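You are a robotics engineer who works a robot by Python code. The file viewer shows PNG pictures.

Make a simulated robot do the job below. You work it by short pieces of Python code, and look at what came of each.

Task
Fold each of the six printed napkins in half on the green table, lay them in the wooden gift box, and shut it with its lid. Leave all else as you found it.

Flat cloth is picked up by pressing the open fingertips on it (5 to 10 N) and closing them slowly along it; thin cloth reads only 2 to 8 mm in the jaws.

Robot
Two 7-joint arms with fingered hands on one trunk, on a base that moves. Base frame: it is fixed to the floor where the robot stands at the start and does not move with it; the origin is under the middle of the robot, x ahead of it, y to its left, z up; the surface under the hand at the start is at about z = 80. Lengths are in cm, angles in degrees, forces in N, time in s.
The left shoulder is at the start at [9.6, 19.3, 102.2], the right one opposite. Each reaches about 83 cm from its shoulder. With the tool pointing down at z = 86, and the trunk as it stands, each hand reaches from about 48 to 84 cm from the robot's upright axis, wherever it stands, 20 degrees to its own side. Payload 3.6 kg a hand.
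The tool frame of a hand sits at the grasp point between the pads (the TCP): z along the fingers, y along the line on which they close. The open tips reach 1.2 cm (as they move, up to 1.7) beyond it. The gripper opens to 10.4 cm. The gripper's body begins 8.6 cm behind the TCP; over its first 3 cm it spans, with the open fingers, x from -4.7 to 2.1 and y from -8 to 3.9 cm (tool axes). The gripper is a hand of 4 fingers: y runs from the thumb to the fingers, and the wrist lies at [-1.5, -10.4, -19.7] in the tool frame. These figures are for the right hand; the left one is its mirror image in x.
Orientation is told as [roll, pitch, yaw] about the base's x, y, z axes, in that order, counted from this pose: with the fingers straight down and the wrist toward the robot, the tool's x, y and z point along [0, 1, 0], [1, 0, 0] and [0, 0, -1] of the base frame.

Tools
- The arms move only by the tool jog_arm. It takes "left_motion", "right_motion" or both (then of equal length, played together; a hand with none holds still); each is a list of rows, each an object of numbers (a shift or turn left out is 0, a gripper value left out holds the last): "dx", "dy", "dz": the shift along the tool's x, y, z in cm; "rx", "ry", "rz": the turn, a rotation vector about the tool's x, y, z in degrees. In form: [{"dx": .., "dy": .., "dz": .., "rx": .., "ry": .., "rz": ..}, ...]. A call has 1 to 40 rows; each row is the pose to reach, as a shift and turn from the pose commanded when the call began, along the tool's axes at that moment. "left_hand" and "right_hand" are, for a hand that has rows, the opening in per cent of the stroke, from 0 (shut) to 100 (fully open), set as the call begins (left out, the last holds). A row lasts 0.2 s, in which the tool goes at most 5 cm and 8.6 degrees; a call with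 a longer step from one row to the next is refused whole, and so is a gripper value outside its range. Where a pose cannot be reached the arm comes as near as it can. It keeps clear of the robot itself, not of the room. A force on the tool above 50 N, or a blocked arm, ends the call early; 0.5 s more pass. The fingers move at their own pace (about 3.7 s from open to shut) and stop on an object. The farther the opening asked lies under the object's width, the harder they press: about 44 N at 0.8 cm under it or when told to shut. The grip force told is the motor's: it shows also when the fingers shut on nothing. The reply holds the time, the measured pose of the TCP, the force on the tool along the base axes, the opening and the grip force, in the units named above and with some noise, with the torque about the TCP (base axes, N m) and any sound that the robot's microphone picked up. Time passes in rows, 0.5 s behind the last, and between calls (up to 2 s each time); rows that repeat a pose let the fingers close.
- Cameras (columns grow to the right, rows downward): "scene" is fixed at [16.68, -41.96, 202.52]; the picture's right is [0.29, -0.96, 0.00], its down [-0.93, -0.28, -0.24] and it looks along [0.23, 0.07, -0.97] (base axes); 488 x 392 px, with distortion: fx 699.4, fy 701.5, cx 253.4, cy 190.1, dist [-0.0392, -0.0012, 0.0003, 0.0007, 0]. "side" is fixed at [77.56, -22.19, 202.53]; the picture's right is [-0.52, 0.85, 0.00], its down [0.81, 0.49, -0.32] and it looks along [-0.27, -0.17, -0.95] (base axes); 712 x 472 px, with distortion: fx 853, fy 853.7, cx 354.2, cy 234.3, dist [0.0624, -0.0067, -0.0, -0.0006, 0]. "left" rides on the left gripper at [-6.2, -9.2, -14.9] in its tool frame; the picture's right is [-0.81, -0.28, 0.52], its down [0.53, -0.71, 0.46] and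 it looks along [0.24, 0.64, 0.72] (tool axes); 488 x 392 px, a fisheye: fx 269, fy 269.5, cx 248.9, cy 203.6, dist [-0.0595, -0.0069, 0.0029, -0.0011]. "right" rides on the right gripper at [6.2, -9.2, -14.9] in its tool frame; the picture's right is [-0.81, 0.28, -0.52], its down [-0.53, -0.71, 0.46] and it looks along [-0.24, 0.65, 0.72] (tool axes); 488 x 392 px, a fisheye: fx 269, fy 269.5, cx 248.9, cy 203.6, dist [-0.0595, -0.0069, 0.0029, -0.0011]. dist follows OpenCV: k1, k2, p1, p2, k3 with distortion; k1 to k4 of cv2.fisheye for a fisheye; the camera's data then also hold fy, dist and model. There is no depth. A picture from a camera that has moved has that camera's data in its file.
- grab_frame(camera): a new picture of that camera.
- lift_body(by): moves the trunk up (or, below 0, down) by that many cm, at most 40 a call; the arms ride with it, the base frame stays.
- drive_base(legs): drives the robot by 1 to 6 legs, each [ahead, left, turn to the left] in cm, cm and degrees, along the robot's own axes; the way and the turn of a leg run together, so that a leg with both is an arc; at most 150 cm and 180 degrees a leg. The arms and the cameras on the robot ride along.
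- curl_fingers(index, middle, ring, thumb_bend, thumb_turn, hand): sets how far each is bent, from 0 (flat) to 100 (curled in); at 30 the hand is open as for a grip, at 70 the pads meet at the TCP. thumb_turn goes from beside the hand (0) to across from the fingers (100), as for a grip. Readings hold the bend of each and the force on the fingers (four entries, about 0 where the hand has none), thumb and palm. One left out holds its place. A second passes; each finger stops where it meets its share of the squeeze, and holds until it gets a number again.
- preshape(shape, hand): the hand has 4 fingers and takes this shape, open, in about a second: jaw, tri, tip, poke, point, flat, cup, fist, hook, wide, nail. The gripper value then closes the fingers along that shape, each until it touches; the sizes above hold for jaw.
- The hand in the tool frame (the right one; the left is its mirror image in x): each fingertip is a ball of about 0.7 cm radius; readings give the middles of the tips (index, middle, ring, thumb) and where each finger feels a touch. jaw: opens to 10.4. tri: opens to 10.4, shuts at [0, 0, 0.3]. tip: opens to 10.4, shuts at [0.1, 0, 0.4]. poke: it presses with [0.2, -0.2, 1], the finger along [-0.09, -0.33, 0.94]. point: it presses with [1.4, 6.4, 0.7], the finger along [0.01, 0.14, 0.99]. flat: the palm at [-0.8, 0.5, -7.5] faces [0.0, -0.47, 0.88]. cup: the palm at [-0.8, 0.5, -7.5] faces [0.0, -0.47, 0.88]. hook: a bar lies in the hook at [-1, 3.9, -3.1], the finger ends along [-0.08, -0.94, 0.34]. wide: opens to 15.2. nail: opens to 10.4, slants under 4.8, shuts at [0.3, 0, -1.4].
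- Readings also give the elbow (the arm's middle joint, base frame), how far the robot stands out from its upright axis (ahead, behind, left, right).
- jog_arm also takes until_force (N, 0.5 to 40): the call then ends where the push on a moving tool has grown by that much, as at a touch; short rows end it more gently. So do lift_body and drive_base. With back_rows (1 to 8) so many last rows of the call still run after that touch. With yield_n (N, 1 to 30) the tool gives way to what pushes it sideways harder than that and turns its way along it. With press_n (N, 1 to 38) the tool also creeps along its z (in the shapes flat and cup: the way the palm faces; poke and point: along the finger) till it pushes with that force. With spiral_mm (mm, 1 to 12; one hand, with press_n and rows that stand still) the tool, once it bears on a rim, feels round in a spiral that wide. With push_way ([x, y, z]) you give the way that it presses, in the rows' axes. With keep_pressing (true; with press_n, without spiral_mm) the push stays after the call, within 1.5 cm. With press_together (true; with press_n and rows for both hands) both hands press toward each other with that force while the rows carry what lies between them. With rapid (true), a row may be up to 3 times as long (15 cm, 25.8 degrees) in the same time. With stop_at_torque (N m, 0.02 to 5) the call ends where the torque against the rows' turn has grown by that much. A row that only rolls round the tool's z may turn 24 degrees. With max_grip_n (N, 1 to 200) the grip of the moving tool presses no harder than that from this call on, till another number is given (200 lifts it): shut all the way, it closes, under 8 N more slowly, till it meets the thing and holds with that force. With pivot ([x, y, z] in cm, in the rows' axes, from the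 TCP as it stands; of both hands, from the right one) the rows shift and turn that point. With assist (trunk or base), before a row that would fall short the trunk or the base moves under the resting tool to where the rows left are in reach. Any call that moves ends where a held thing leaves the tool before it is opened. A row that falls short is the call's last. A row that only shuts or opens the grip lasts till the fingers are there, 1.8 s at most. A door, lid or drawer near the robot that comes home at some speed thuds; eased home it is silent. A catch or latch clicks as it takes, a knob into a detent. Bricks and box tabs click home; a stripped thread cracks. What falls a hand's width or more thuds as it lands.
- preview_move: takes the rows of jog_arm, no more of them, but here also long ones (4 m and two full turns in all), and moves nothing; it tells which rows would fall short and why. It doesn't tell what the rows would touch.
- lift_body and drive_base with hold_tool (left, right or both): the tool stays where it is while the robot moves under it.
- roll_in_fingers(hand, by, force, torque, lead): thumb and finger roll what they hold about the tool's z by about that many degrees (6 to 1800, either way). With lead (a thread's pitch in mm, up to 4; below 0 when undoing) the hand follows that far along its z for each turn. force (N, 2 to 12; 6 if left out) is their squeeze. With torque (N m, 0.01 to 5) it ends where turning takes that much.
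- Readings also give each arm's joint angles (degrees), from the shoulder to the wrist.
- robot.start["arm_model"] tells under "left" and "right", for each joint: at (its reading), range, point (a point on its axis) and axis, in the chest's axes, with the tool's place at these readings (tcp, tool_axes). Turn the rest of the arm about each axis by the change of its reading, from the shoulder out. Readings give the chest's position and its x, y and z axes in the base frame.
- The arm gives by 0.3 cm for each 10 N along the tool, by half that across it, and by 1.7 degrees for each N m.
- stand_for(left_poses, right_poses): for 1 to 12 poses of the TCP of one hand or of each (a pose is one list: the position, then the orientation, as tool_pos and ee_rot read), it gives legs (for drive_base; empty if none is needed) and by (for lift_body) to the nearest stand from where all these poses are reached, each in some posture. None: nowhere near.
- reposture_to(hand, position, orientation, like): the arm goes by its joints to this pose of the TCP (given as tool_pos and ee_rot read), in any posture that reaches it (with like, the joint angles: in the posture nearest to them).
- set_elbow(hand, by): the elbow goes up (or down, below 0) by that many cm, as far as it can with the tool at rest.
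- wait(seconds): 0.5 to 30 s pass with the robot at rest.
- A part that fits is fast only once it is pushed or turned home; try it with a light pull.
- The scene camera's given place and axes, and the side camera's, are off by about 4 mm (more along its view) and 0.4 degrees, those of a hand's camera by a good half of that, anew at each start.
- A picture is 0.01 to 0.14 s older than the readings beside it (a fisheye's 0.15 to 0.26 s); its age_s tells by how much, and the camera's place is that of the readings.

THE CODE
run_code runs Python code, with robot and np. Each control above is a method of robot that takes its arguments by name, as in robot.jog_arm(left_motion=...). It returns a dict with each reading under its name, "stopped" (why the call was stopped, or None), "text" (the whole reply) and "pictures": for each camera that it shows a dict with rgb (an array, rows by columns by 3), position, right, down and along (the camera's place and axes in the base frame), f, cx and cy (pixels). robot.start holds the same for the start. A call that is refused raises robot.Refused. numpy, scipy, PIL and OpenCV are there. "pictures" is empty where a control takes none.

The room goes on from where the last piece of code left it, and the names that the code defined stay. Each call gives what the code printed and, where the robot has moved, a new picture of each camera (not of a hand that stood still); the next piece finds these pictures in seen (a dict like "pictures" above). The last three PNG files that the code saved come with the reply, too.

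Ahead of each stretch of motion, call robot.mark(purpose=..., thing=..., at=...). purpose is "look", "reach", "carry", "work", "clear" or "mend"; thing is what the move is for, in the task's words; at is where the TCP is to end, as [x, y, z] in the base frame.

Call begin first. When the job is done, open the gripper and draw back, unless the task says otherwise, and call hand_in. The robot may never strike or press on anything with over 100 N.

Request:
begin()

```text
The code runs in /workdir/runs/start0.
clock: 0.0
left_tool_pos: [48.04, -6.52, 102.06]
left_ee_rot: [0.0, 0.0, 0.1]
left_contact_force: [0.0, 0.0, 0.0]
left_ft_torque: [0.0, 0.0, 0.0]
left_opening: 10.38
left_gripper_force: 0.0
left_shape: jaw
left_bend: [30.0, 30.0, 30.0, 30.0, 97.0]
left_finger forces: [0.0, 0.0, 0.0, 0.1, 0.0, 0.0]
left_fingertips: [[-0.5, 5.8, 0.27], [1.05, 5.96, 0.35], [2.76, 6.05, 0.02], [0.02, -5.86, 0.21]]
left_joint angles: [152.8, 12.8, -80.4, 103.1, 81.1, -99.3, 88.7]
left_elbow: [37.3, 23.4, 116.3]
right_tool_pos: [39.29, -44.93, 105.39]
right_ee_rot: [0.0, -0.1, -0.1]
right_contact_force: [0.0, 0.0, 0.0]
right_ft_torque: [0.0, 0.0, 0.0]
right_opening: 10.38
right_gripper_force: 0.0
right_shape: jaw
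right_bend: [30.0, 30.0, 30.0, 30.0, 97.0]
right_finger forces: [0.0, 0.1, 0.1, 0.0, 0.1, 0.0]
right_fingertips: [[0.66, 5.78, 0.31], [-1.16, 5.97, 0.36], [-2.78, 5.9, -0.04], [0.03, -5.86, 0.2]]
right_joint angles: [64.4, 142.8, -28.1, 107.1, -35.7, 50.2, 166.5]
right_elbow: [0.8, -39.2, 124.7]
trunk travel left (down, up): [-25.0, 28.7]
robot x, y, heading: [-0.02, -0.05, -0.1]
stands out: [56.0, 29.0, 29.0, 52.0]
chest position: [8.01, -0.0, 103.41]
chest axes: [[0.801, 0.0, -0.5987], [0.0, 1.0, 0.0], [0.5987, 0.0, 0.801]]
at 0 s; pictures: scene, right, left, side
```

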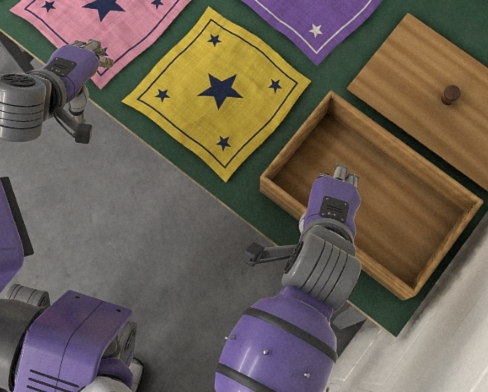

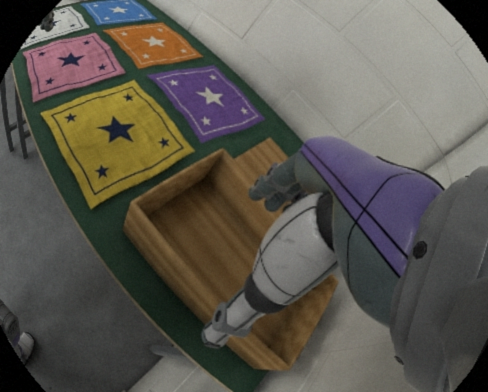

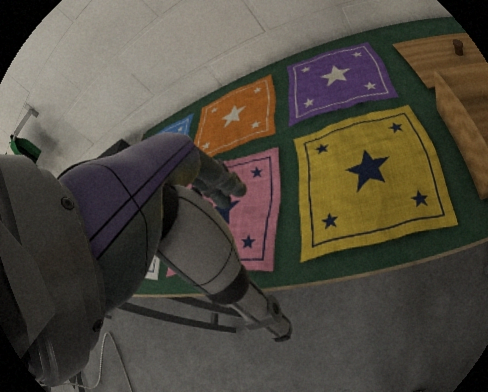

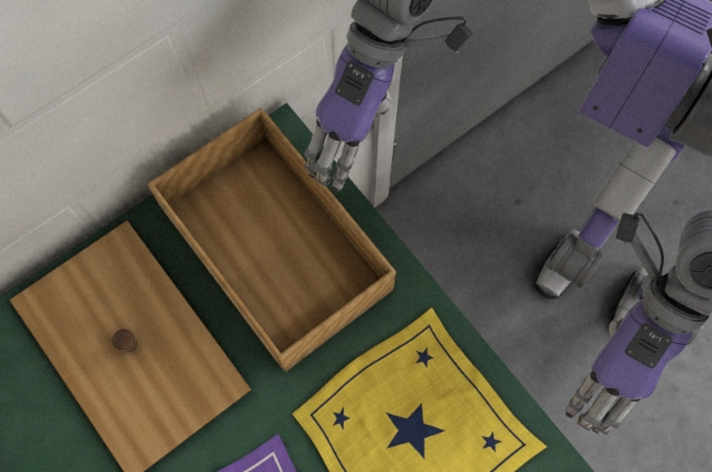

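```python
import cv2, json
from PIL import Image
S=robot.start
print(S.keys())
for k,v in S['pictures'].items():
    print(k,{a:(b if a!='rgb' else b.shape) for a,b in v.items()})
print(S['arm_model'])
print([m for m in dir(robot) if not m.startswith('_')])
def save(p,name,s=2,crop=None):
    im=p['rgb'] if isinstance(p,dict) else p
    if crop: im=im[crop[1]:crop[3],crop[0]:crop[2]]
    Image.fromarray(cv2.resize(im,None,fx=s,fy=s,interpolation=cv2.INTER_CUBIC)).save(name)
save(S['pictures']['scene'],'a.png',2.5)
save(S['pictures']['side'],'b.png',2)
save(S['pictures']['right'],'c.png',2.5)
```

```text
dict_keys(['stopped', 'text', 'clock', 'left_tool_pos', 'left_ee_rot', 'left_contact_force', 'left_ft_torque', 'left_opening', 'left_gripper_force', 'left_shape', 'left_bend', 'left_finger forces', 'left_fingertips', 'left_joint angles', 'left_elbow', 'right_tool_pos', 'right_ee_rot', 'right_contact_force', 'right_ft_torque', 'right_opening', 'right_gripper_force', 'right_shape', 'right_bend', 'right_finger forces', 'right_fingertips', 'right_joint angles', 'right_elbow', 'trunk travel left (down, up)', 'robot x, y, heading', 'stands out', 'chest position', 'chest axes', 'pictures', 'arm_model'])
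scene {'position': array([ 16.68, -41.96, 202.52]), 'right': array([ 0.29 , -0.957,  0.   ]), 'down': array([-0.9281, -0.2812, -0.244 ]), 'along': array([ 0.2335,  0.0708, -0.9698]), 'f': 699.4, 'cx': 253.4, 'cy': 190.1, 'fy': 701.5, 'dist': array([-0.0392, -0.0012,  0.0003,  0.0007,  0.    ]), 'model': 'radial', 'age_s': 0.095, 'rgb': (392, 488, 3)}
right {'position': array([ 30.05, -38.79, 120.34]), 'right': array([ 0.2723, -0.8096,  0.52  ]), 'down': array([-0.7128, -0.5328, -0.4561]), 'along': array([ 0.6463, -0.2464, -0.7221]), 'f': 269.0, 'cx': 248.9, 'cy': 203.6, 'fy': 269.5, 'dist': array([-0.0595, -0.0069,  0.0029, -0.0011]), 'model': 'fisheye', 'age_s': 0.226, 'rgb': (392, 488, 3)}
left {'position': array([ 38.9 , -12.68, 116.98]), 'right': array([-0.2742, -0.8118, -0.5155]), 'down': array([-0.7136,  0.5311, -0.4569]), 'along': array([ 0.6447,  0.2425, -0.7249]), 'f': 269.0, 'cx': 248.9, 'cy': 203.6, 'fy': 269.5, 'dist': array([-0.0595, -0.0069,  0.0029, -0.0011]), 'model': 'fisheye', 'age_s': 0.177, 'rgb': (392, 488, 3)}
side {'position': array([ 77.56, -22.19, 202.53]), 'right': array([-0.5204,  0.8539,  0.    ]), 'down': array([ 0.809 ,  0.493 , -0.3201]), 'along': array([-0.2733, -0.1666, -0.9474]), 'f': 853.0, 'cx': 354.2, 'cy': 234.3, 'fy': 853.7, 'dist': array([ 0.0624, -0.0067, -0.    , -0.0006,  0.    ]), 'model': 'radial', 'age_s': 0.084, 'rgb': (472, 712, 3)}
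{'left': {'at': [152.85, 12.83, -80.37, 103.12, 81.14, -99.33, 88.73], 'range': [[-66.0, 170.0], [-23.0, 147.0], [-147.0, 147.0], [2.0, 144.0], [-164.0, 164.0], [-115.0, 115.0], [-172.0, 172.0]], 'point': [[2.0, 12.46, 0.0], [2.0, 19.26, 0.0], [6.16, 21.34, 8.12], [15.74, 23.38, 27.86], [15.6, 14.29, 31.12], [12.69, -5.04, 32.43], [17.97, -5.03, 30.9]], 'axis': [[0.0, -1.0, 0.0], [-0.8898, 0.0, 0.4564], [-0.445, -0.222, -0.8676], [0.8942, -0.1632, -0.4169], [0.1487, 0.9866, -0.0671], [-0.2794, -0.0232, -0.9599], [-0.9601, -0.0006, 0.2795]], 'slides': [False, False, False, False, False, False, False], 'tcp': [32.86, -6.53, 22.89], 'tool_axes': [[-0.0008, 1.0, -0.0007], [0.8011, 0.0011, 0.5986], [0.5986, -0.0001, -0.8011]]}, 'right': {'at': [64.38, 142.79, -28.1, 107.14, -35.71, 50.25, 166.53], 'range': [[-66.0, 170.0], [-23.0, 147.0], [-147.0, 147.0], [2.0, 144.0], [-164.0, 164.0], [-115.0, 115.0], [-172.0, 172.0]], 'point': [[2.0, -12.46, 0.0], [2.0, -19.26, 0.0], [-4.72, -24.92, 3.22], [-18.55, -39.22, 12.7], [-12.43, -42.89, 19.23], [3.66, -46.42, 29.82], [8.95, -46.43, 28.29]], 'axis': [[0.0, -1.0, 0.0], [-0.4323, 0.0, -0.9017], [-0.7182, -0.6047, 0.3443], [-0.2773, 0.7026, 0.6554], [0.8216, -0.1803, 0.5409], [0.0656, 0.9723, 0.2244], [0.9608, -0.0008, -0.2773]], 'slides': [False, False, False, False, False, False, False], 'tcp': [23.86, -44.94, 20.32], 'tool_axes': [[0.001, 1.0, 0.0006], [0.7997, -0.0011, 0.6004], [0.6004, -0.0001, -0.7997]]}}
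['Refused', 'start']
at 0 s; pictures: a.png, b.png, c.png
```

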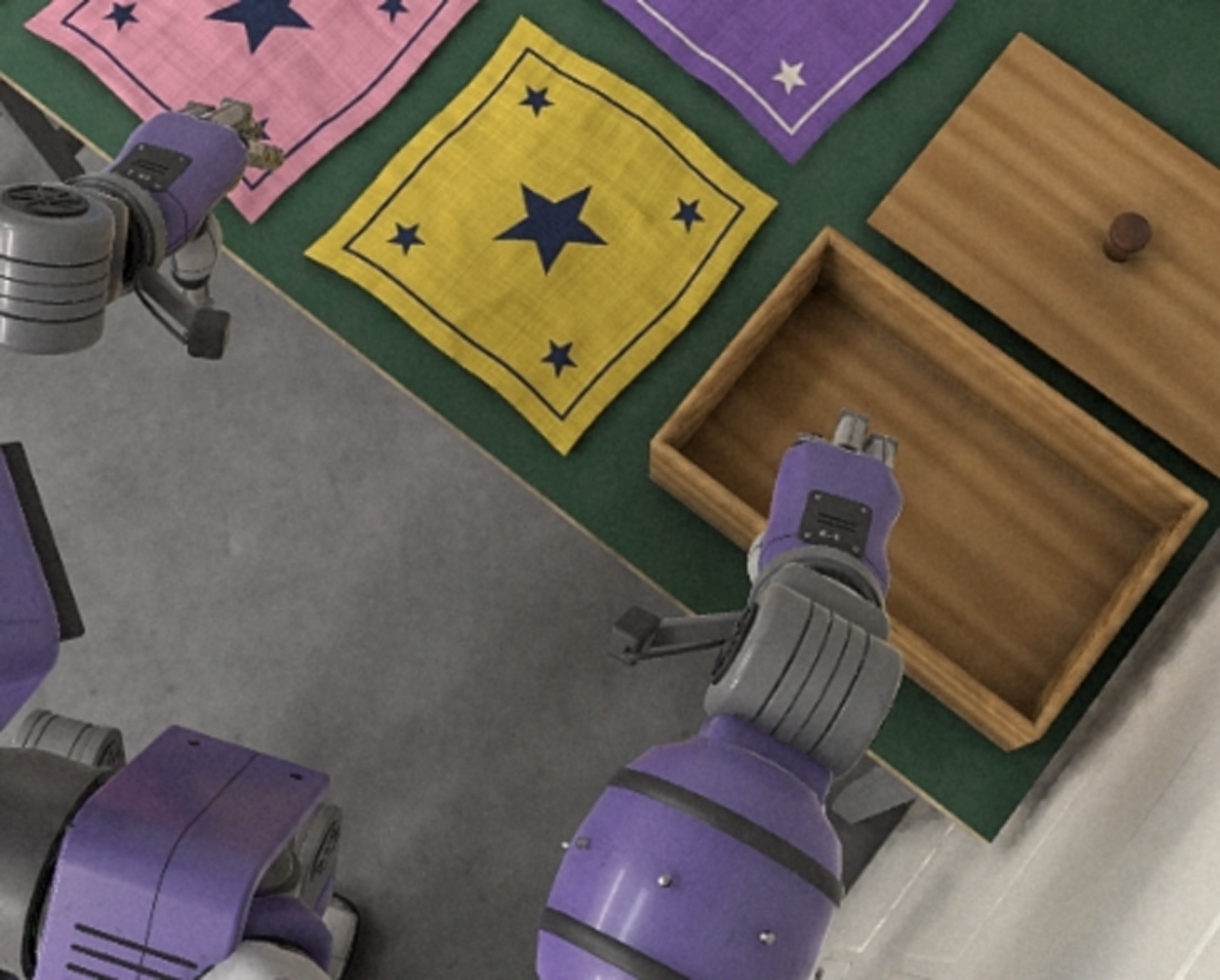

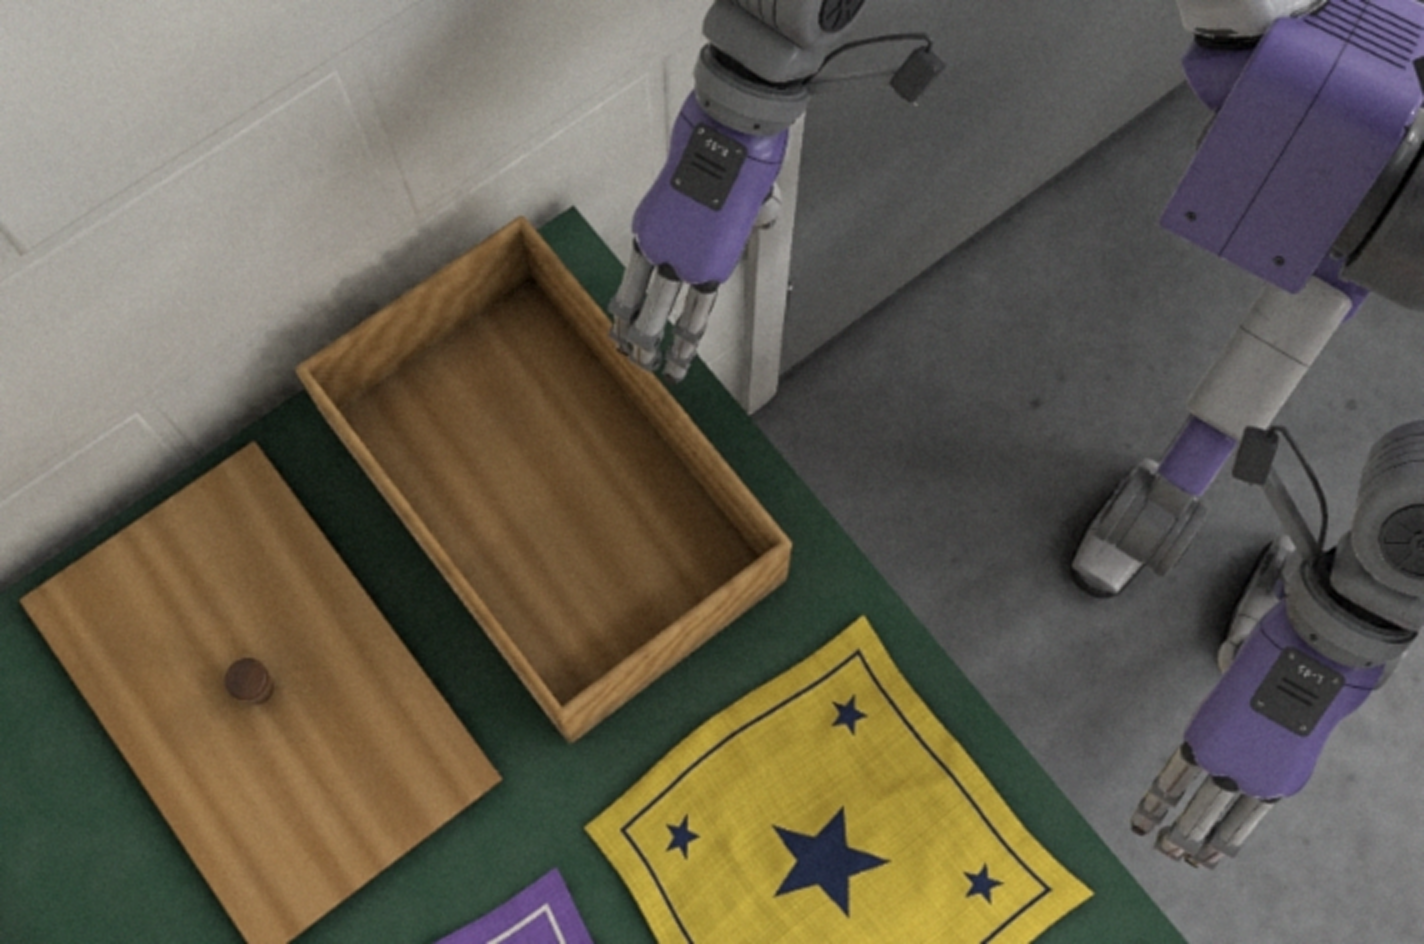

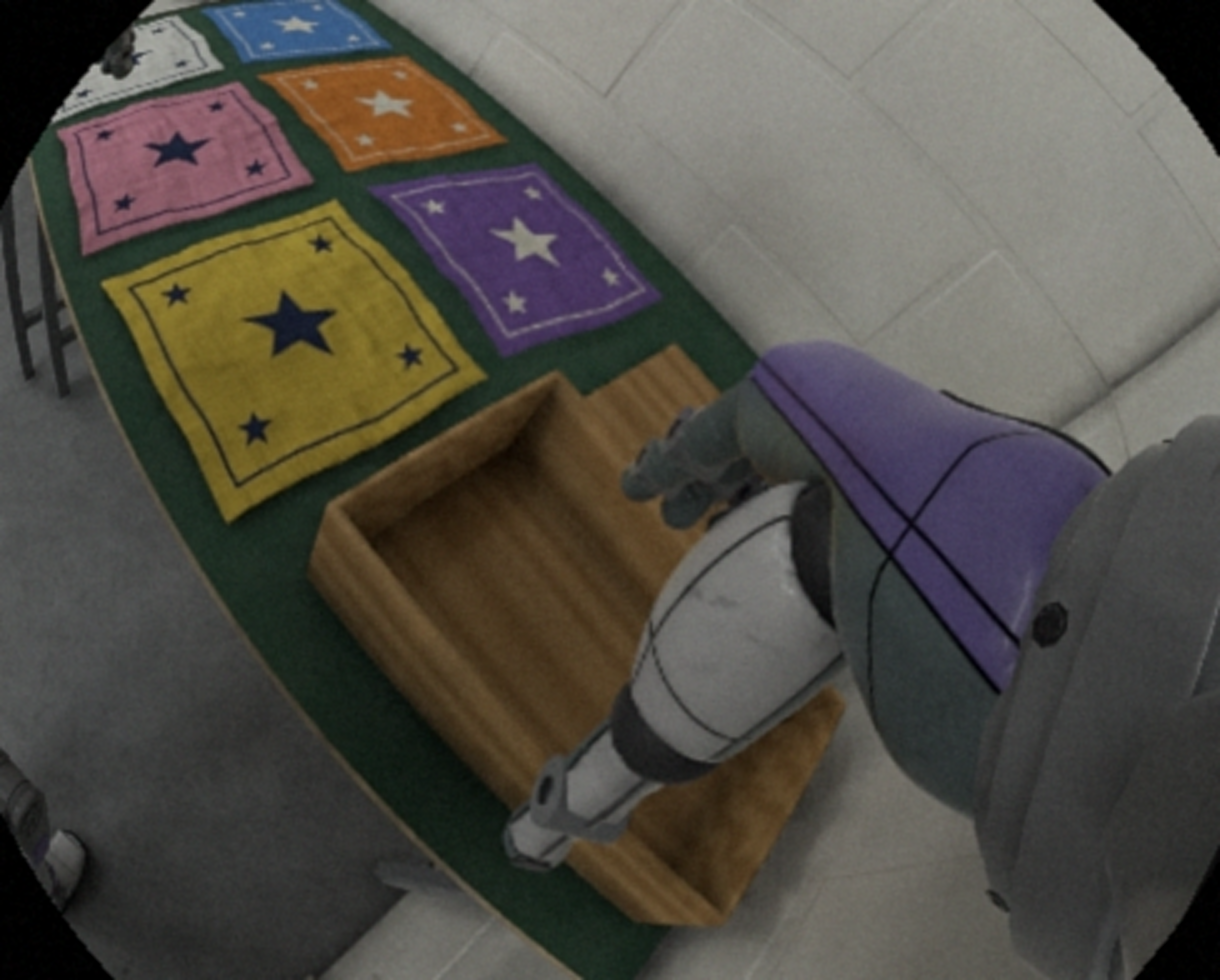

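```python
from scipy.spatial.transform import Rotation as Rot
def K(p): return np.array([[p['f'],0,p['cx']],[0,p.get('fy',p['f']),p['cy']],[0,0,1.]])
def Rc(p): return np.array([p['right'],p['down'],p['along']],float)
def proj(p,X):
    X=np.atleast_2d(np.array(X,float)); c=(X-p['position'])@Rc(p).T
    d=np.array(p['dist'],float)
    if p['model']=='fisheye':
        r=np.hypot(c[:,0],c[:,1]); th=np.arctan2(r,c[:,2])
        td=th*(1+d[0]*th**2+d[1]*th**4+d[2]*th**6+d[3]*th**8)
        s=td/np.maximum(r,1e-9); x=c[:,0]*s;y=c[:,1]*s
        bad=th>1.35
    else:
        a=c[:,0]/c[:,2];b=c[:,1]/c[:,2];r2=a*a+b*b
        k=1+d[0]*r2+d[1]*r2**2+d[4]*r2**3
        x=a*k+2*d[2]*a*b+d[3]*(r2+2*a*a);y=b*k+d[2]*(r2+2*b*b)+2*d[3]*a*b
        bad=(r2>1)|(c[:,2]<0)
    o=np.stack([x*p['f']+p['cx'],y*p['fy']+p['cy']],1);o[bad]=-1000
    return o
def ray(p,uv):
    uv=np.array(uv,float).reshape(-1,1,2)
    if p['model']=='fisheye': n=cv2.fisheye.undistortPoints(uv,K(p),np.array(p['dist'],float))
    else: n=cv2.undistortPoints(uv,K(p),np.array(p['dist'],float))
    n=n.reshape(-1,2); v=np.c_[n,np.ones(len(n))]@Rc(p)
    return v/np.linalg.norm(v,axis=1,keepdims=True)
def onz(p,uv,z):
    v=ray(p,uv);t=(z-p['position'][2])/v[:,2]
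    return p['position']+v*t[:,None]
def tri(obs):
    A=np.zeros((3,3));b=np.zeros(3)
    for p,uv in obs:
        v=ray(p,uv)[0];M=np.eye(3)-np.outer(v,v);A+=M;b+=M@p['position']
    X=np.linalg.solve(A,b)
    return X,[np.round(proj(p,X)[0]-uv,1) for p,uv in obs]
P=S['pictures']
def up(u,v,s): return np.array([(u+.5)/s-.5,(v+.5)/s-.5])
sc,sd,rc,lc=P['scene'],P['side'],P['right'],P['left']
pts={'ynr':((567,455),(864,616),(228,523)),'ynl':((305,252),(1093,893),(102,283)),'yfr':((778,204),(585,828),(487,377)),
'pnr':((793,164),(555,869),(503,357)),'tabc':((991,842),(574,206),None),
'box_nl':((652,442),(790,541),(331,503)),'box_fl':((829,228),(562,716),(556,372)),'box_fr':((1208,503),(297,369),(843,703)),'box_nr':((1036,738),(522,217),(722,918)),
'lid_nl':((868,219),(502,778),None),'knob':((1130,231),(246,678),None),'box_nl_b':((651,476),(787,578),(309,576))}
for k,(a,b,c) in pts.items():
    o=[(sc,up(*a,2.5)),(sd,up(*b,2))]
    X,e=tri(o)
    s=f"{k} {X.round(1)} {e}"
    if c: 
        X,e=tri(o+[(rc,up(*c,2.5))]); s+=f" | {X.round(1)} {e}"
    print(s)
def top(p,z,x0,x1,y0,y1,s=6):
    xs=np.arange(x1,x0,-1/s);ys=np.arange(y1,y0,-1/s)
    X,Y=np.meshgrid(xs,ys,indexing='ij')
    uv=proj(p,np.c_[X.ravel(),Y.ravel(),np.full(X.size,z)]).reshape(*X.shape,2).astype(np.float32)
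    im=cv2.remap(p['rgb'],uv[...,0],uv[...,1],cv2.INTER_CUBIC)
    for x in range(int(np.ceil(x0/10))*10,int(x1),10):
        r=int((x1-x)*s);cv2.line(im,(0,r),(12,r),(255,255,255),1);cv2.putText(im,str(x),(14,r+4),0,.4,(255,255,255))
    for y in range(int(np.ceil(y0/10))*10,int(y1),10):
        c=int((y1-y)*s);cv2.line(im,(c,0),(c,12),(255,255,255),1);cv2.putText(im,str(y),(c-8,24),0,.4,(255,255,255))
    return im
Image.fromarray(top(rc,80,0,170,-110,80,5)).save('a.png')
Image.fromarray(top(lc,80,0,170,-110,80,5)).save('b.png')
save(lc,'c.png',2.5)
```

```text
ynr [ 46.1 -28.   80.6] [array([0.2, 0. ]), array([0.2, 0.1])] | [ 46.2 -28.   80.7] [array([ 0.2, -0.2]), array([ 0.2, -0. ]), array([-0.2,  0.2])]
ynl [55.1 -4.9 81.4] [array([0.2, 0. ]), array([0.3, 0.1])] | [55.1 -4.8 80.9] [array([0.4, 0.8]), array([-0.1,  0.7]), array([-0.1, -0.5])]
yfr [ 69.6 -37.3  79.8] [array([0.1, 0. ]), array([0.2, 0.1])] | [ 69.5 -37.2  80.5] [array([-0. , -1.3]), array([ 0.6, -0.6]), array([-0. ,  0.8])]
pnr [ 73.  -37.5  79.9] [array([ 0.3, -0. ]), array([0.4, 0.1])] | [ 72.9 -37.4  80.3] [array([-0.2, -0.8]), array([ 1. , -0.1]), array([0.6, 0.7])]
tabc [ 28.6 -64.4  79.5] [array([ 1.5, -0.1]), array([1.6, 0.5])]
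box_nl [ 46.5 -34.4  89.7] [array([ 1.1, -0. ]), array([1.4, 0.3])] | [ 46.5 -34.4  90. ] [array([ 1.3, -0.8]), array([ 1.3, -0. ]), array([-0.5,  0.6])]
box_fl [ 64.8 -41.5  89.2] [array([-0.1,  0. ]), array([-0.2, -0. ])] | [ 64.8 -41.4  89.5] [array([-0.6, -0.7]), array([ 0.4, -0.1]), array([0.6, 0.8])]
box_fr [ 53.6 -71.2  88.6] [array([ 0.8, -0.1]), array([0.9, 0.3])] | [ 53.7 -70.9  89.2] [array([ 0.5, -1.9]), array([1.1, 0.4]), array([0.2, 1.6])]
box_nr [ 35.  -63.9  88.7] [array([ 1.9, -0.1]), array([2. , 0.7])] | [ 35.3 -63.7  89.4] [array([ 2. , -2.8]), array([1.6, 0.7]), array([-0.8,  2.8])]
lid_nl [ 69.8 -44.   81.1] [array([-0.,  0.]), array([-0.,  0.])]
knob [ 73.4 -62.6  83.8] [array([ 0.6, -0.1]), array([0.8, 0.3])]
box_nl_b [ 46.5 -34.3  80.2] [array([ 0.4, -0. ]), array([0.5, 0.1])] | [ 46.5 -34.3  80.3] [array([ 0.8, -0.1]), array([ 0., -0.]), array([-0.9, -0.2])]
at 0 s; pictures: a.png, b.png, c.png
```

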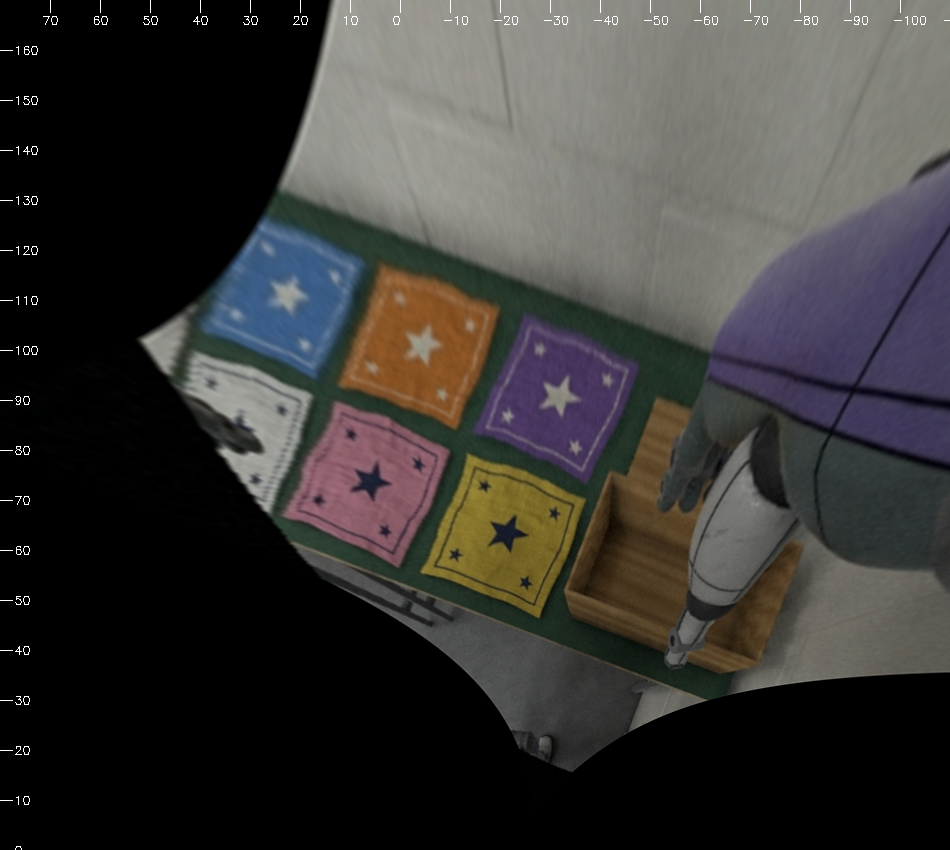

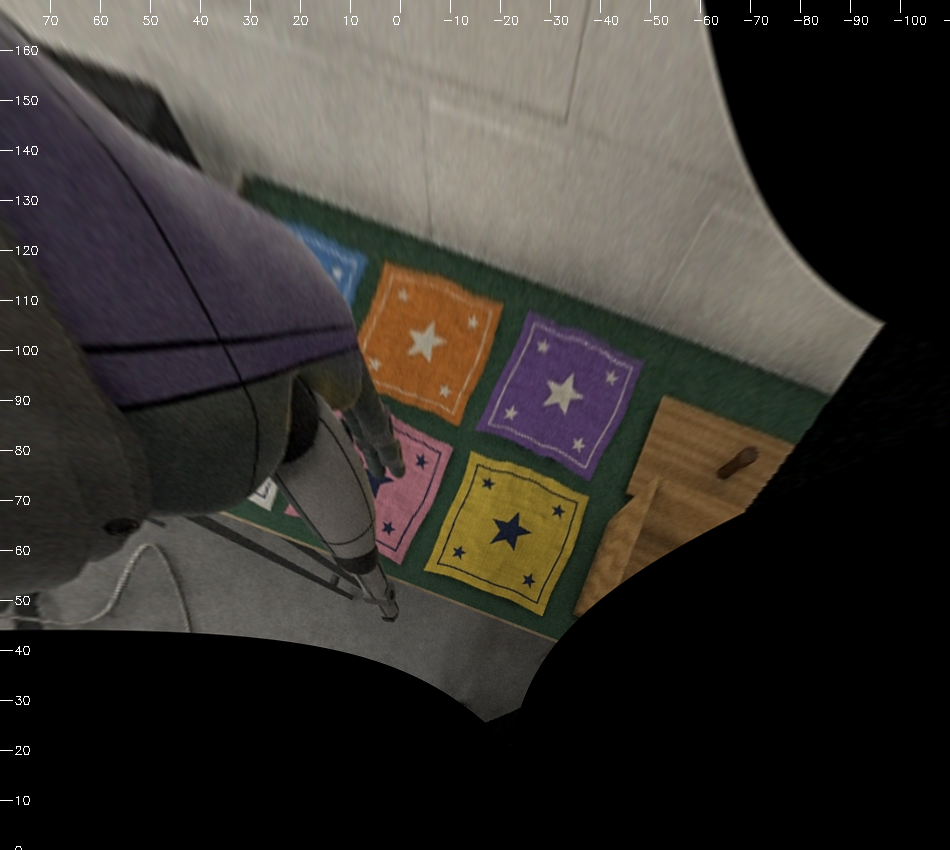

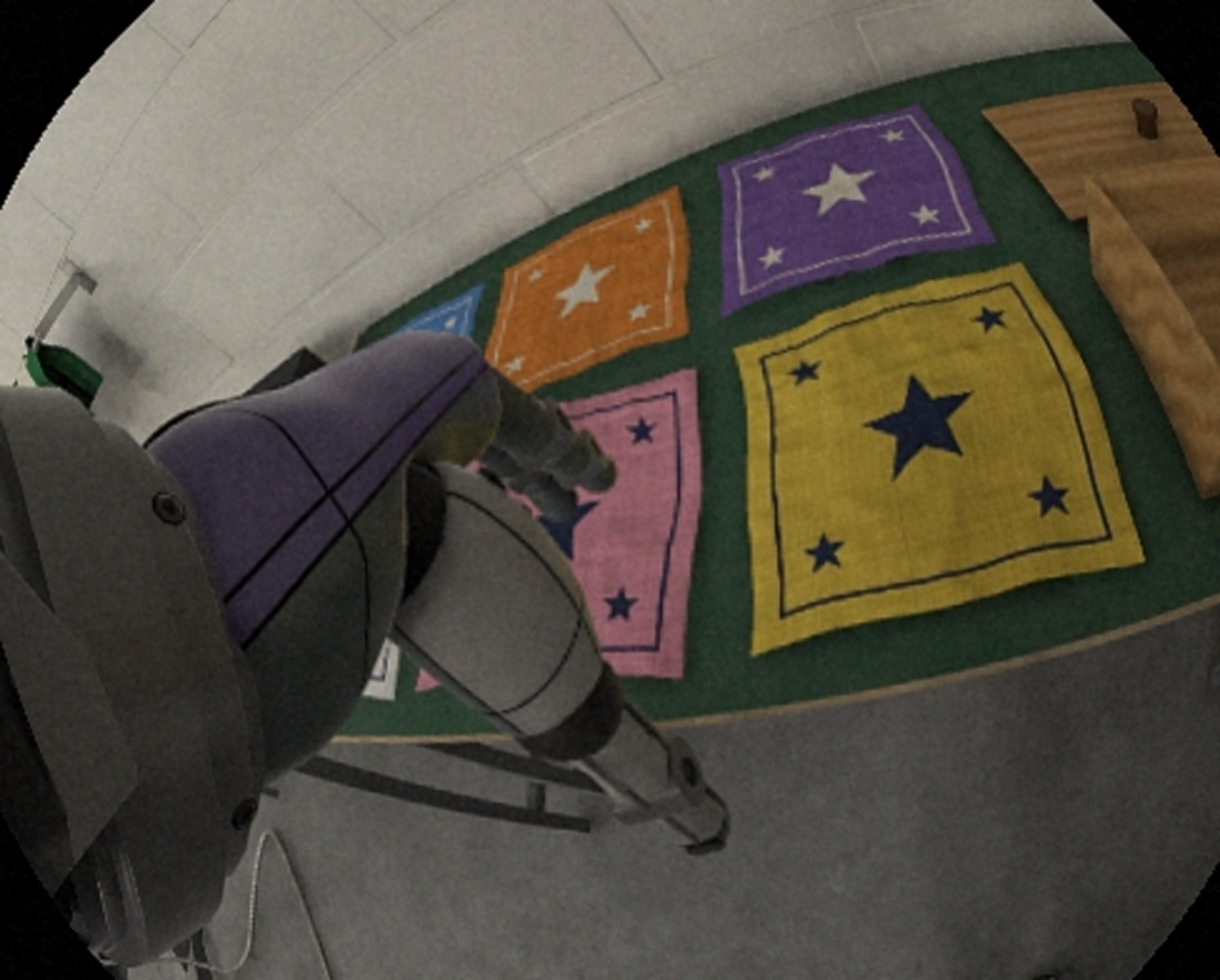

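```python
e=onz(sc,[up(991,842,2.5),up(0,74,2.5),up(230,250,2.5),up(690,613,2.5)],80)
print(e); d=e[1]-e[0]; print(np.degrees(np.arctan2(d[1],d[0]))-90)
e=onz(sd,[up(574,206,2),up(1182,938,2)],80)
print(e); d=e[1]-e[0]; print(np.degrees(np.arctan2(d[1],d[0]))-90)
TH=-21.0
RT=Rot.from_euler('z',TH,degrees=True).as_matrix()
def T2B(p): return np.array(p,float)@RT.T
def B2T(p): return np.array(p,float)@RT
def topT(p,z,x0,x1,y0,y1,s=6,g=10):
    xs=x1-np.arange(int((x1-x0)*s))/s;ys=y1-np.arange(int((y1-y0)*s))/s
    X,Y=np.meshgrid(xs,ys,indexing='ij')
    uv=proj(p,T2B(np.c_[X.ravel(),Y.ravel(),np.full(X.size,z)])).reshape(*X.shape,2).astype(np.float32)
    im=cv2.remap(p['rgb'],uv[...,0],uv[...,1],cv2.INTER_CUBIC)
    if g:
      for x in range(int(np.ceil(x0/g))*g,int(x1),g):
        r=int((x1-x)*s);cv2.line(im,(0,r),(12,r),(255,255,255),1);cv2.putText(im,str(x),(14,r+4),0,.4,(255,255,255))
        for y in range(int(np.ceil(y0/g))*g,int(y1),g):
            c=int((y1-y)*s);cv2.drawMarker(im,(c,r),(255,0,0),cv2.MARKER_CROSS,5,1)
      for y in range(int(np.ceil(y0/g))*g,int(y1),g):
        c=int((y1-y)*s);cv2.line(im,(c,0),(c,12),(255,255,255),1);cv2.putText(im,str(y),(c-8,24),0,.4,(255,255,255))
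    return im
def sv(im,n): Image.fromarray(im).save(n)
sv(topT(rc,80.3,40,125,-60,85,8),'a.png')
sv(topT(lc,80.3,40,125,-60,85,8),'b.png')
sv(np.hstack([topT(sc,80.3,40,115,-60,40,8),topT(sd,80.3,40,115,-60,20,8)]),'c.png')
for k,(a,b,c) in pts.items():
    o=[(sc,up(*a,2.5)),(sd,up(*b,2))]
    X,e=tri(o); print(k,B2T(X).round(1))
```

```text
[[ 28.51195564 -64.02267458  80.        ]
 [ 62.54539926  23.21317022  80.        ]
 [ 54.05640027   1.02373802  80.        ]
 [ 37.7718953  -39.69075003  80.        ]]
-21.31231882758867
[[ 28.90403108 -64.45270271  80.        ]
 [ 54.32559374   1.78192322  80.        ]]
-20.997339942949324
ynr [53.1 -9.6 80.6]
ynl [53.2 15.2 81.4]
yfr [78.3 -9.9 79.8]
pnr [81.6 -8.9 79.9]
tabc [ 49.8 -49.8  79.5]
box_nl [ 55.7 -15.4  89.7]
box_fl [ 75.4 -15.5  89.2]
box_fr [ 75.5 -47.3  88.6]
box_nr [ 55.6 -47.1  88.7]
lid_nl [ 80.9 -16.1  81.1]
knob [ 90.9 -32.2  83.8]
box_nl_b [ 55.7 -15.3  80.2]
at 0 s; pictures: a.png, b.png, c.png
```

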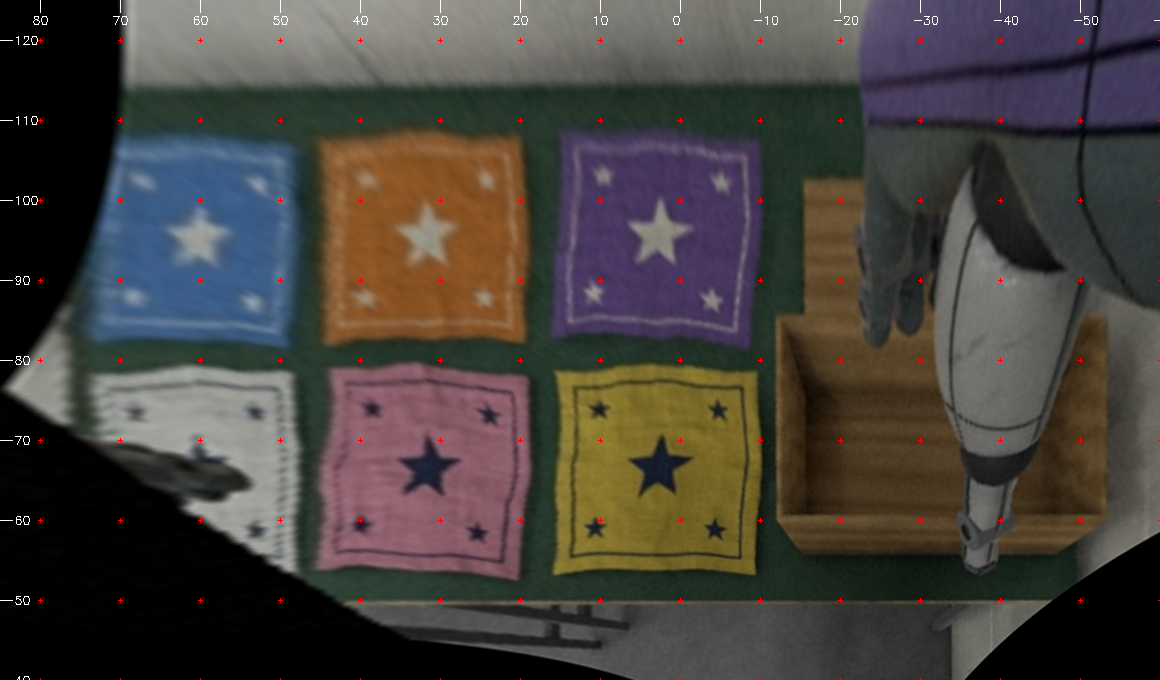

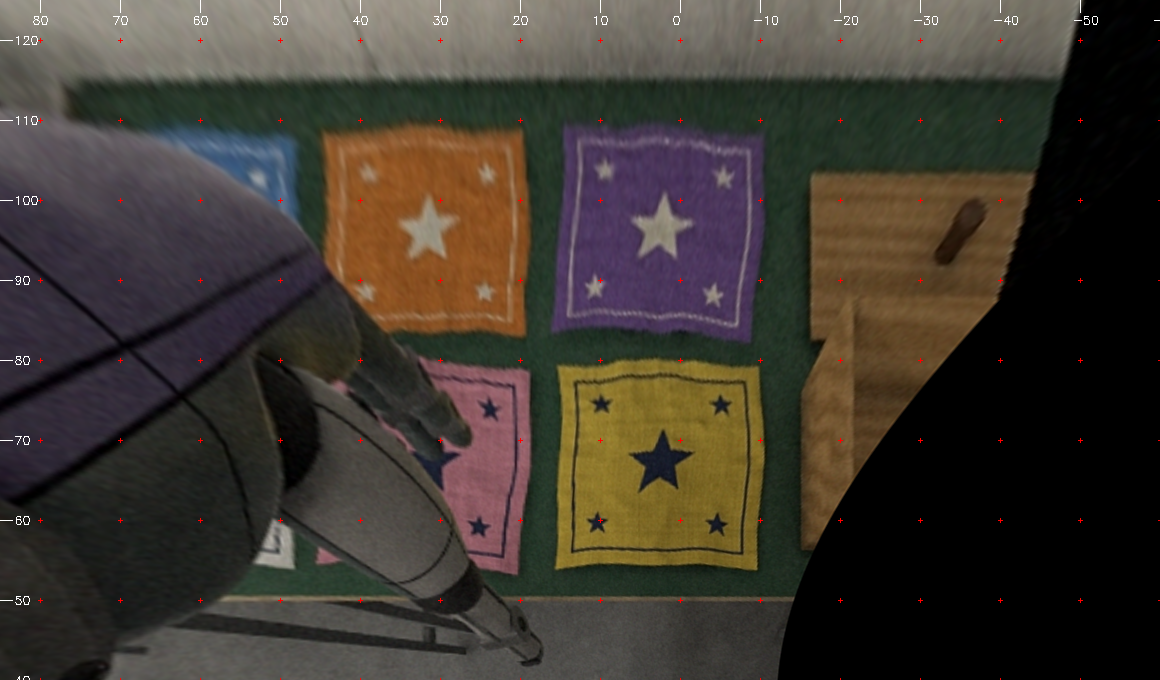

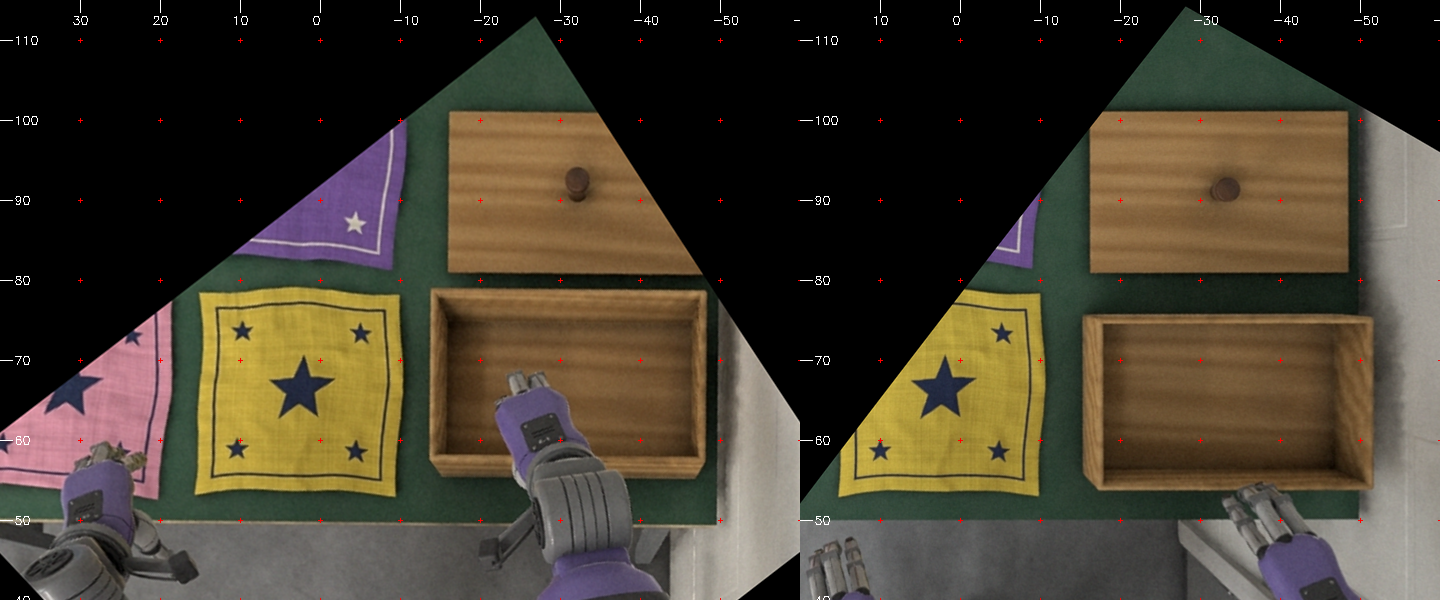

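```python
print('wall floor', B2T(onz(sd,[up(780,383,2),up(1000,220,2),up(1185,85,2)],0)).round(1))
print('wall floor sc', B2T(onz(sc,[up(905,825,2.5),up(850,890,2.5)],0)).round(1))
print('leg foot', B2T(onz(sd,[up(752,415,2),up(775,395,2)],0)).round(1))
print('wheels', onz(sd,[up(1095,595,2),up(1225,670,2)],5).round(1))
for a,b in [((193,743),(1279,260)),((297,777),(1191,215))]:
    print('chest screw',tri([(sc,up(*a,2.5)),(sd,up(*b,2))]))
AM=S['arm_model']
def fk(h,q):
    m=AM[h];R=np.eye(3);t=np.zeros(3);pts=[];axs=[]
    for i in range(7):
        p=np.array(m['point'][i]);a=np.array(m['axis'][i]);a=a/np.linalg.norm(a)
        pts.append(R@p+t);axs.append(R@a)
        Ri=Rot.from_rotvec(a*np.radians(q[i]-m['at'][i])).as_matrix()
        t=R@(p-Ri@p)+t;R=R@Ri
    return R@np.array(m['tcp'])+t,R@np.array(m['tool_axes']).T,np.array(pts),np.array(axs)
R0=np.array([[0,1,0],[1,0,0],[0,0,-1.]]).T
def Rrpy(e): return Rot.from_euler('xyz',e,degrees=True).as_matrix()@R0
def rpy(R): return Rot.from_matrix(R@R0.T).as_euler('xyz',degrees=True)
Cp=np.array(S['chest position']);Ca=np.array(S['chest axes']).T
for h in('left','right'):
    p,R,pt,ax=fk(h,S[h+'_joint angles']);print(h,(Ca@p+Cp).round(1),rpy(Ca@R).round(1),(pt@Ca.T+Cp).round(1))
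def ik(h,p,R,q0,Cp,Ca,it=60):
    p=Ca.T@(np.array(p)-Cp);R=Ca.T@R;q=np.array(q0,float);rg=np.array(AM[h]['range'])
    for _ in range(it):
        a,B,pt,ax=fk(h,q)
        e=np.r_[p-a,20*Rot.from_matrix(R@B.T).as_rotvec()]
        if np.linalg.norm(e)<.02:break
        J=np.r_[np.cross(ax,a-pt).T,20*ax.T]
        dq=np.degrees(J.T@np.linalg.solve(J@J.T+.5*np.eye(6),e));dq*=min(1,25/np.abs(dq).max())
        q=np.clip(q+dq,rg[:,0]+1,rg[:,1]-1)
    return q,np.linalg.norm(e),pt@Ca.T+Cp
rng=np.random.default_rng(0)
for h,y in(('right',-10),('left',10)):
  for x in(55,78):
    sol=[]
    rg=np.array(AM[h]['range'])
    for i in range(60):
        q,e,pt=ik(h,[x,y,81],Rrpy([0,0,0]),rng.uniform(rg[:,0],rg[:,1]),Cp,Ca)
        if e<.1: sol.append((np.min(np.minimum(q-rg[:,0],rg[:,1]-q)),q,pt[3]))
    sol.sort(key=lambda s:-s[0])
    print(h,x,len(sol))
    for s in sol[:10]:print('  ',round(s[0]),s[1].round(),s[2].round())
```

```text
wall floor [[ 24.3 -50.7   0. ]
 [-12.8 -51.1   0. ]
 [-45.4 -51.1   0. ]]
wall floor sc [[ 57.5 -51.4   0. ]
 [ 47.8 -50.7   0. ]]
leg foot [[ 29.8 -49.5   0. ]
 [ 25.9 -49.8   0. ]]
wheels [[10.2 -9.5  5. ]
 [10.3  7.5  5. ]]
chest screw (array([ 18.53343023, -15.81237781, 104.20188066]), [array([1.8, 0. ]), array([2. , 0.2])])
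chest screw (array([ 18.46300816, -21.95508581, 104.03250776]), [array([ 1.5, -0. ]), array([1.6, 0.2])])
left [ 48.   -6.5 102. ] [0. 0. 0.] [[  9.6  12.5 102.2]
 [  9.6  19.3 102.2]
 [ 17.8  21.3 106.2]
 [ 37.3  23.4 116.3]
 [ 39.2  14.3 119. ]
 [ 37.6  -5.1 121.7]
 [ 40.9  -5.  117.4]]
right [ 39.3 -45.  105.4] [-0.  -0.2 -0.1] [[  9.6 -12.5 102.2]
 [  9.6 -19.3 102.2]
 [  6.2 -24.9 108.8]
 [  0.7 -39.2 124.7]
 [  9.6 -42.9 126.3]
 [ 28.8 -46.4 125.1]
 [ 32.1 -46.4 120.7]]
right 55 33
   26 [ 136.   42. -104.  118. -125.   73.  -96.] [ 34. -38. 106.]
   24 [ 146.   40. -116.  118.   58.  -66.   89.] [ 34. -37. 110.]
   23 [ 147.   39. -117.  118.   58.  -65.   89.] [ 34. -37. 110.]
   23 [ 105.   40.  -67.  118. -136.   92. -112.] [ 34. -37.  94.]
   22 [104.  40. -66. 118.  43. -93.  67.] [ 34. -37.  93.]
   21 [102.  39. -64. 118.  43. -94.  66.] [ 34. -37.  93.]
   20 [ 150.   38. -120.  118. -121.   63.  -89.] [ 34. -37. 111.]
   20 [ 101.   39.  -62.  118. -138.   95. -115.] [ 34. -37.  92.]
   11 [ 159.   32. -132.  118.   61.  -54.   97.] [ 34. -34. 115.]
   8 [  83.   27.  -39.  118.   28. -107.   48.] [ 32. -32.  84.]
right 78 31
   34 [125.  11. -88.  39.  68. -57.  34.] [ 41. -23. 101.]
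   34 [ 130.   11. -104.   39.   81.  -52.   36.] [ 41. -22. 103.]
   31 [115.   8. -58.  39.  43. -66.  27.] [ 41. -21.  98.]
   31 [114.   8. -54.  39.  39. -67.  26.] [ 40. -21.  97.]
   31 [114.   8. -54.  39.  39. -67.  26.] [ 40. -21.  97.]
   29 [112.   6. -44.  39.  31. -69.  23.] [ 40. -20.  96.]
   27 [111.   4. -39.  39.  27. -70.  21.] [ 40. -20.  96.]
   27 [ 127.   11.  -95.   39. -106.   55. -145.] [ 41. -22. 102.]
   26 [110.   3. -36.  39.  24. -70.  20.] [ 40. -19.  95.]
   26 [ 135.    9. -121.   39.   97.  -46.   36.] [ 41. -21. 105.]
left 55 33
   26 [ 111.   42.  -74.  118. -133.   88. -109.] [34. 38. 96.]
   24 [ 146.   40. -115.  118.   58.  -66.   89.] [ 34.  37. 109.]
   22 [104.  40. -66. 118.  43. -93.  67.] [34. 37. 93.]
   20 [ 101.   39.  -62.  118. -138.   95. -115.] [33. 37. 92.]
   19 [ 151.   37. -122.  118. -121.   62.  -88.] [ 34.  36. 112.]
   18 [ 152.   37. -123.  118.   59.  -61.   92.] [ 34.  36. 112.]
   18 [ 97.  37. -57. 118.  40. -97.  62.] [33. 36. 91.]
   17 [ 95.  36. -55. 118.  38. -98.  61.] [33. 36. 90.]
   15 [  93.   35.  -53.  118. -143.  100. -121.] [33. 35. 89.]
   13 [  90.   33.  -48.  118. -145.  102. -124.] [33. 34. 87.]
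left 78 18
   34 [122.  11. -79.  39.  61. -60.  32.] [ 41.  22. 100.]
   33 [119.  10. -70.  39.  52. -63.  30.] [41. 22. 99.]
   31 [114.   8. -53.  39.  39. -67.  26.] [40. 21. 97.]
   28 [112.   5. -43.  39.  30. -69.  23.] [40. 20. 96.]
   23 [108.  -0. -23.  39.  13. -72.  15.] [40. 18. 95.]
   20 [107.  -3. -15.  39.   6. -72.  13.] [40. 17. 94.]
   20 [ 116.    9.  -61.   39. -134.   65. -152.] [41. 22. 98.]
   19 [ 115.    8.  -58.   39. -137.   66. -153.] [41. 21. 98.]
   15 [ 112.    5.  -44.   39. -149.   69. -157.] [40. 20. 96.]
   15 [106.  -8.   1.  39.  -8. -72.   6.] [40. 15. 94.]
at 0 s; pictures: none, as the robot has not moved
```

```python
def grab(c,n=1):
    ims=[]
    for i in range(n):
        r=robot.grab_frame(camera=c);p=r['pictures'][c];ims.append(p['rgb'].astype(np.float32))
    p=dict(p);p['rgb']=np.clip(np.mean(ims,0),0,255).astype(np.uint8);return p
A0={c:grab(c,6) for c in('scene','side','left','right')}
def gam(im,g=.6): return (255*(im/255.)**g).astype(np.uint8)
print('cable',B2T(onz(lc,[up(270,835,2.5),up(330,975,2.5),up(245,960,2.5),up(170,950,2.5)],0)).round())
print('left legs',B2T(onz(lc,[up(590,825,2.5),up(615,790,2.5)],0)).round(),B2T(onz(rc,[up(28,378,2.5),up(62,395,2.5)],0)).round())
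for z in(85,95,105,115): print(z,onz(sc,[up(84,635,2.5),up(20,443,2.5)],z).round())
sv(gam(topT(A0['left'],0,-20,200,-60,220,3.5,20)),'a.png')
sv(np.hstack([topT(A0['scene'],80.3,50,85,-13,19,20,0),topT(A0['left'],80.3,50,85,-13,19,20,0)]),'b.png')
save(gam(A0['left']['rgb']),'c.png',2.5)
```

```text
cable [[ 34. 211.   0.]
 [ -6. 169.   0.]
 [-19. 226.   0.]
 [-43. 308.   0.]]
left legs [[50. 81.  0.]
 [58. 75.  0.]] [[49. 81.  0.]
 [56. 71.  0.]]
85 [[23. -1. 85.]
 [35.  8. 85.]]
95 [[23. -4. 95.]
 [33.  4. 95.]]
105 [[ 22.  -8. 105.]
 [ 32.  -0. 105.]]
115 [[ 22. -11. 115.]
 [ 30.  -4. 115.]]
at 0 s; pictures: a.png, b.png, c.png
```

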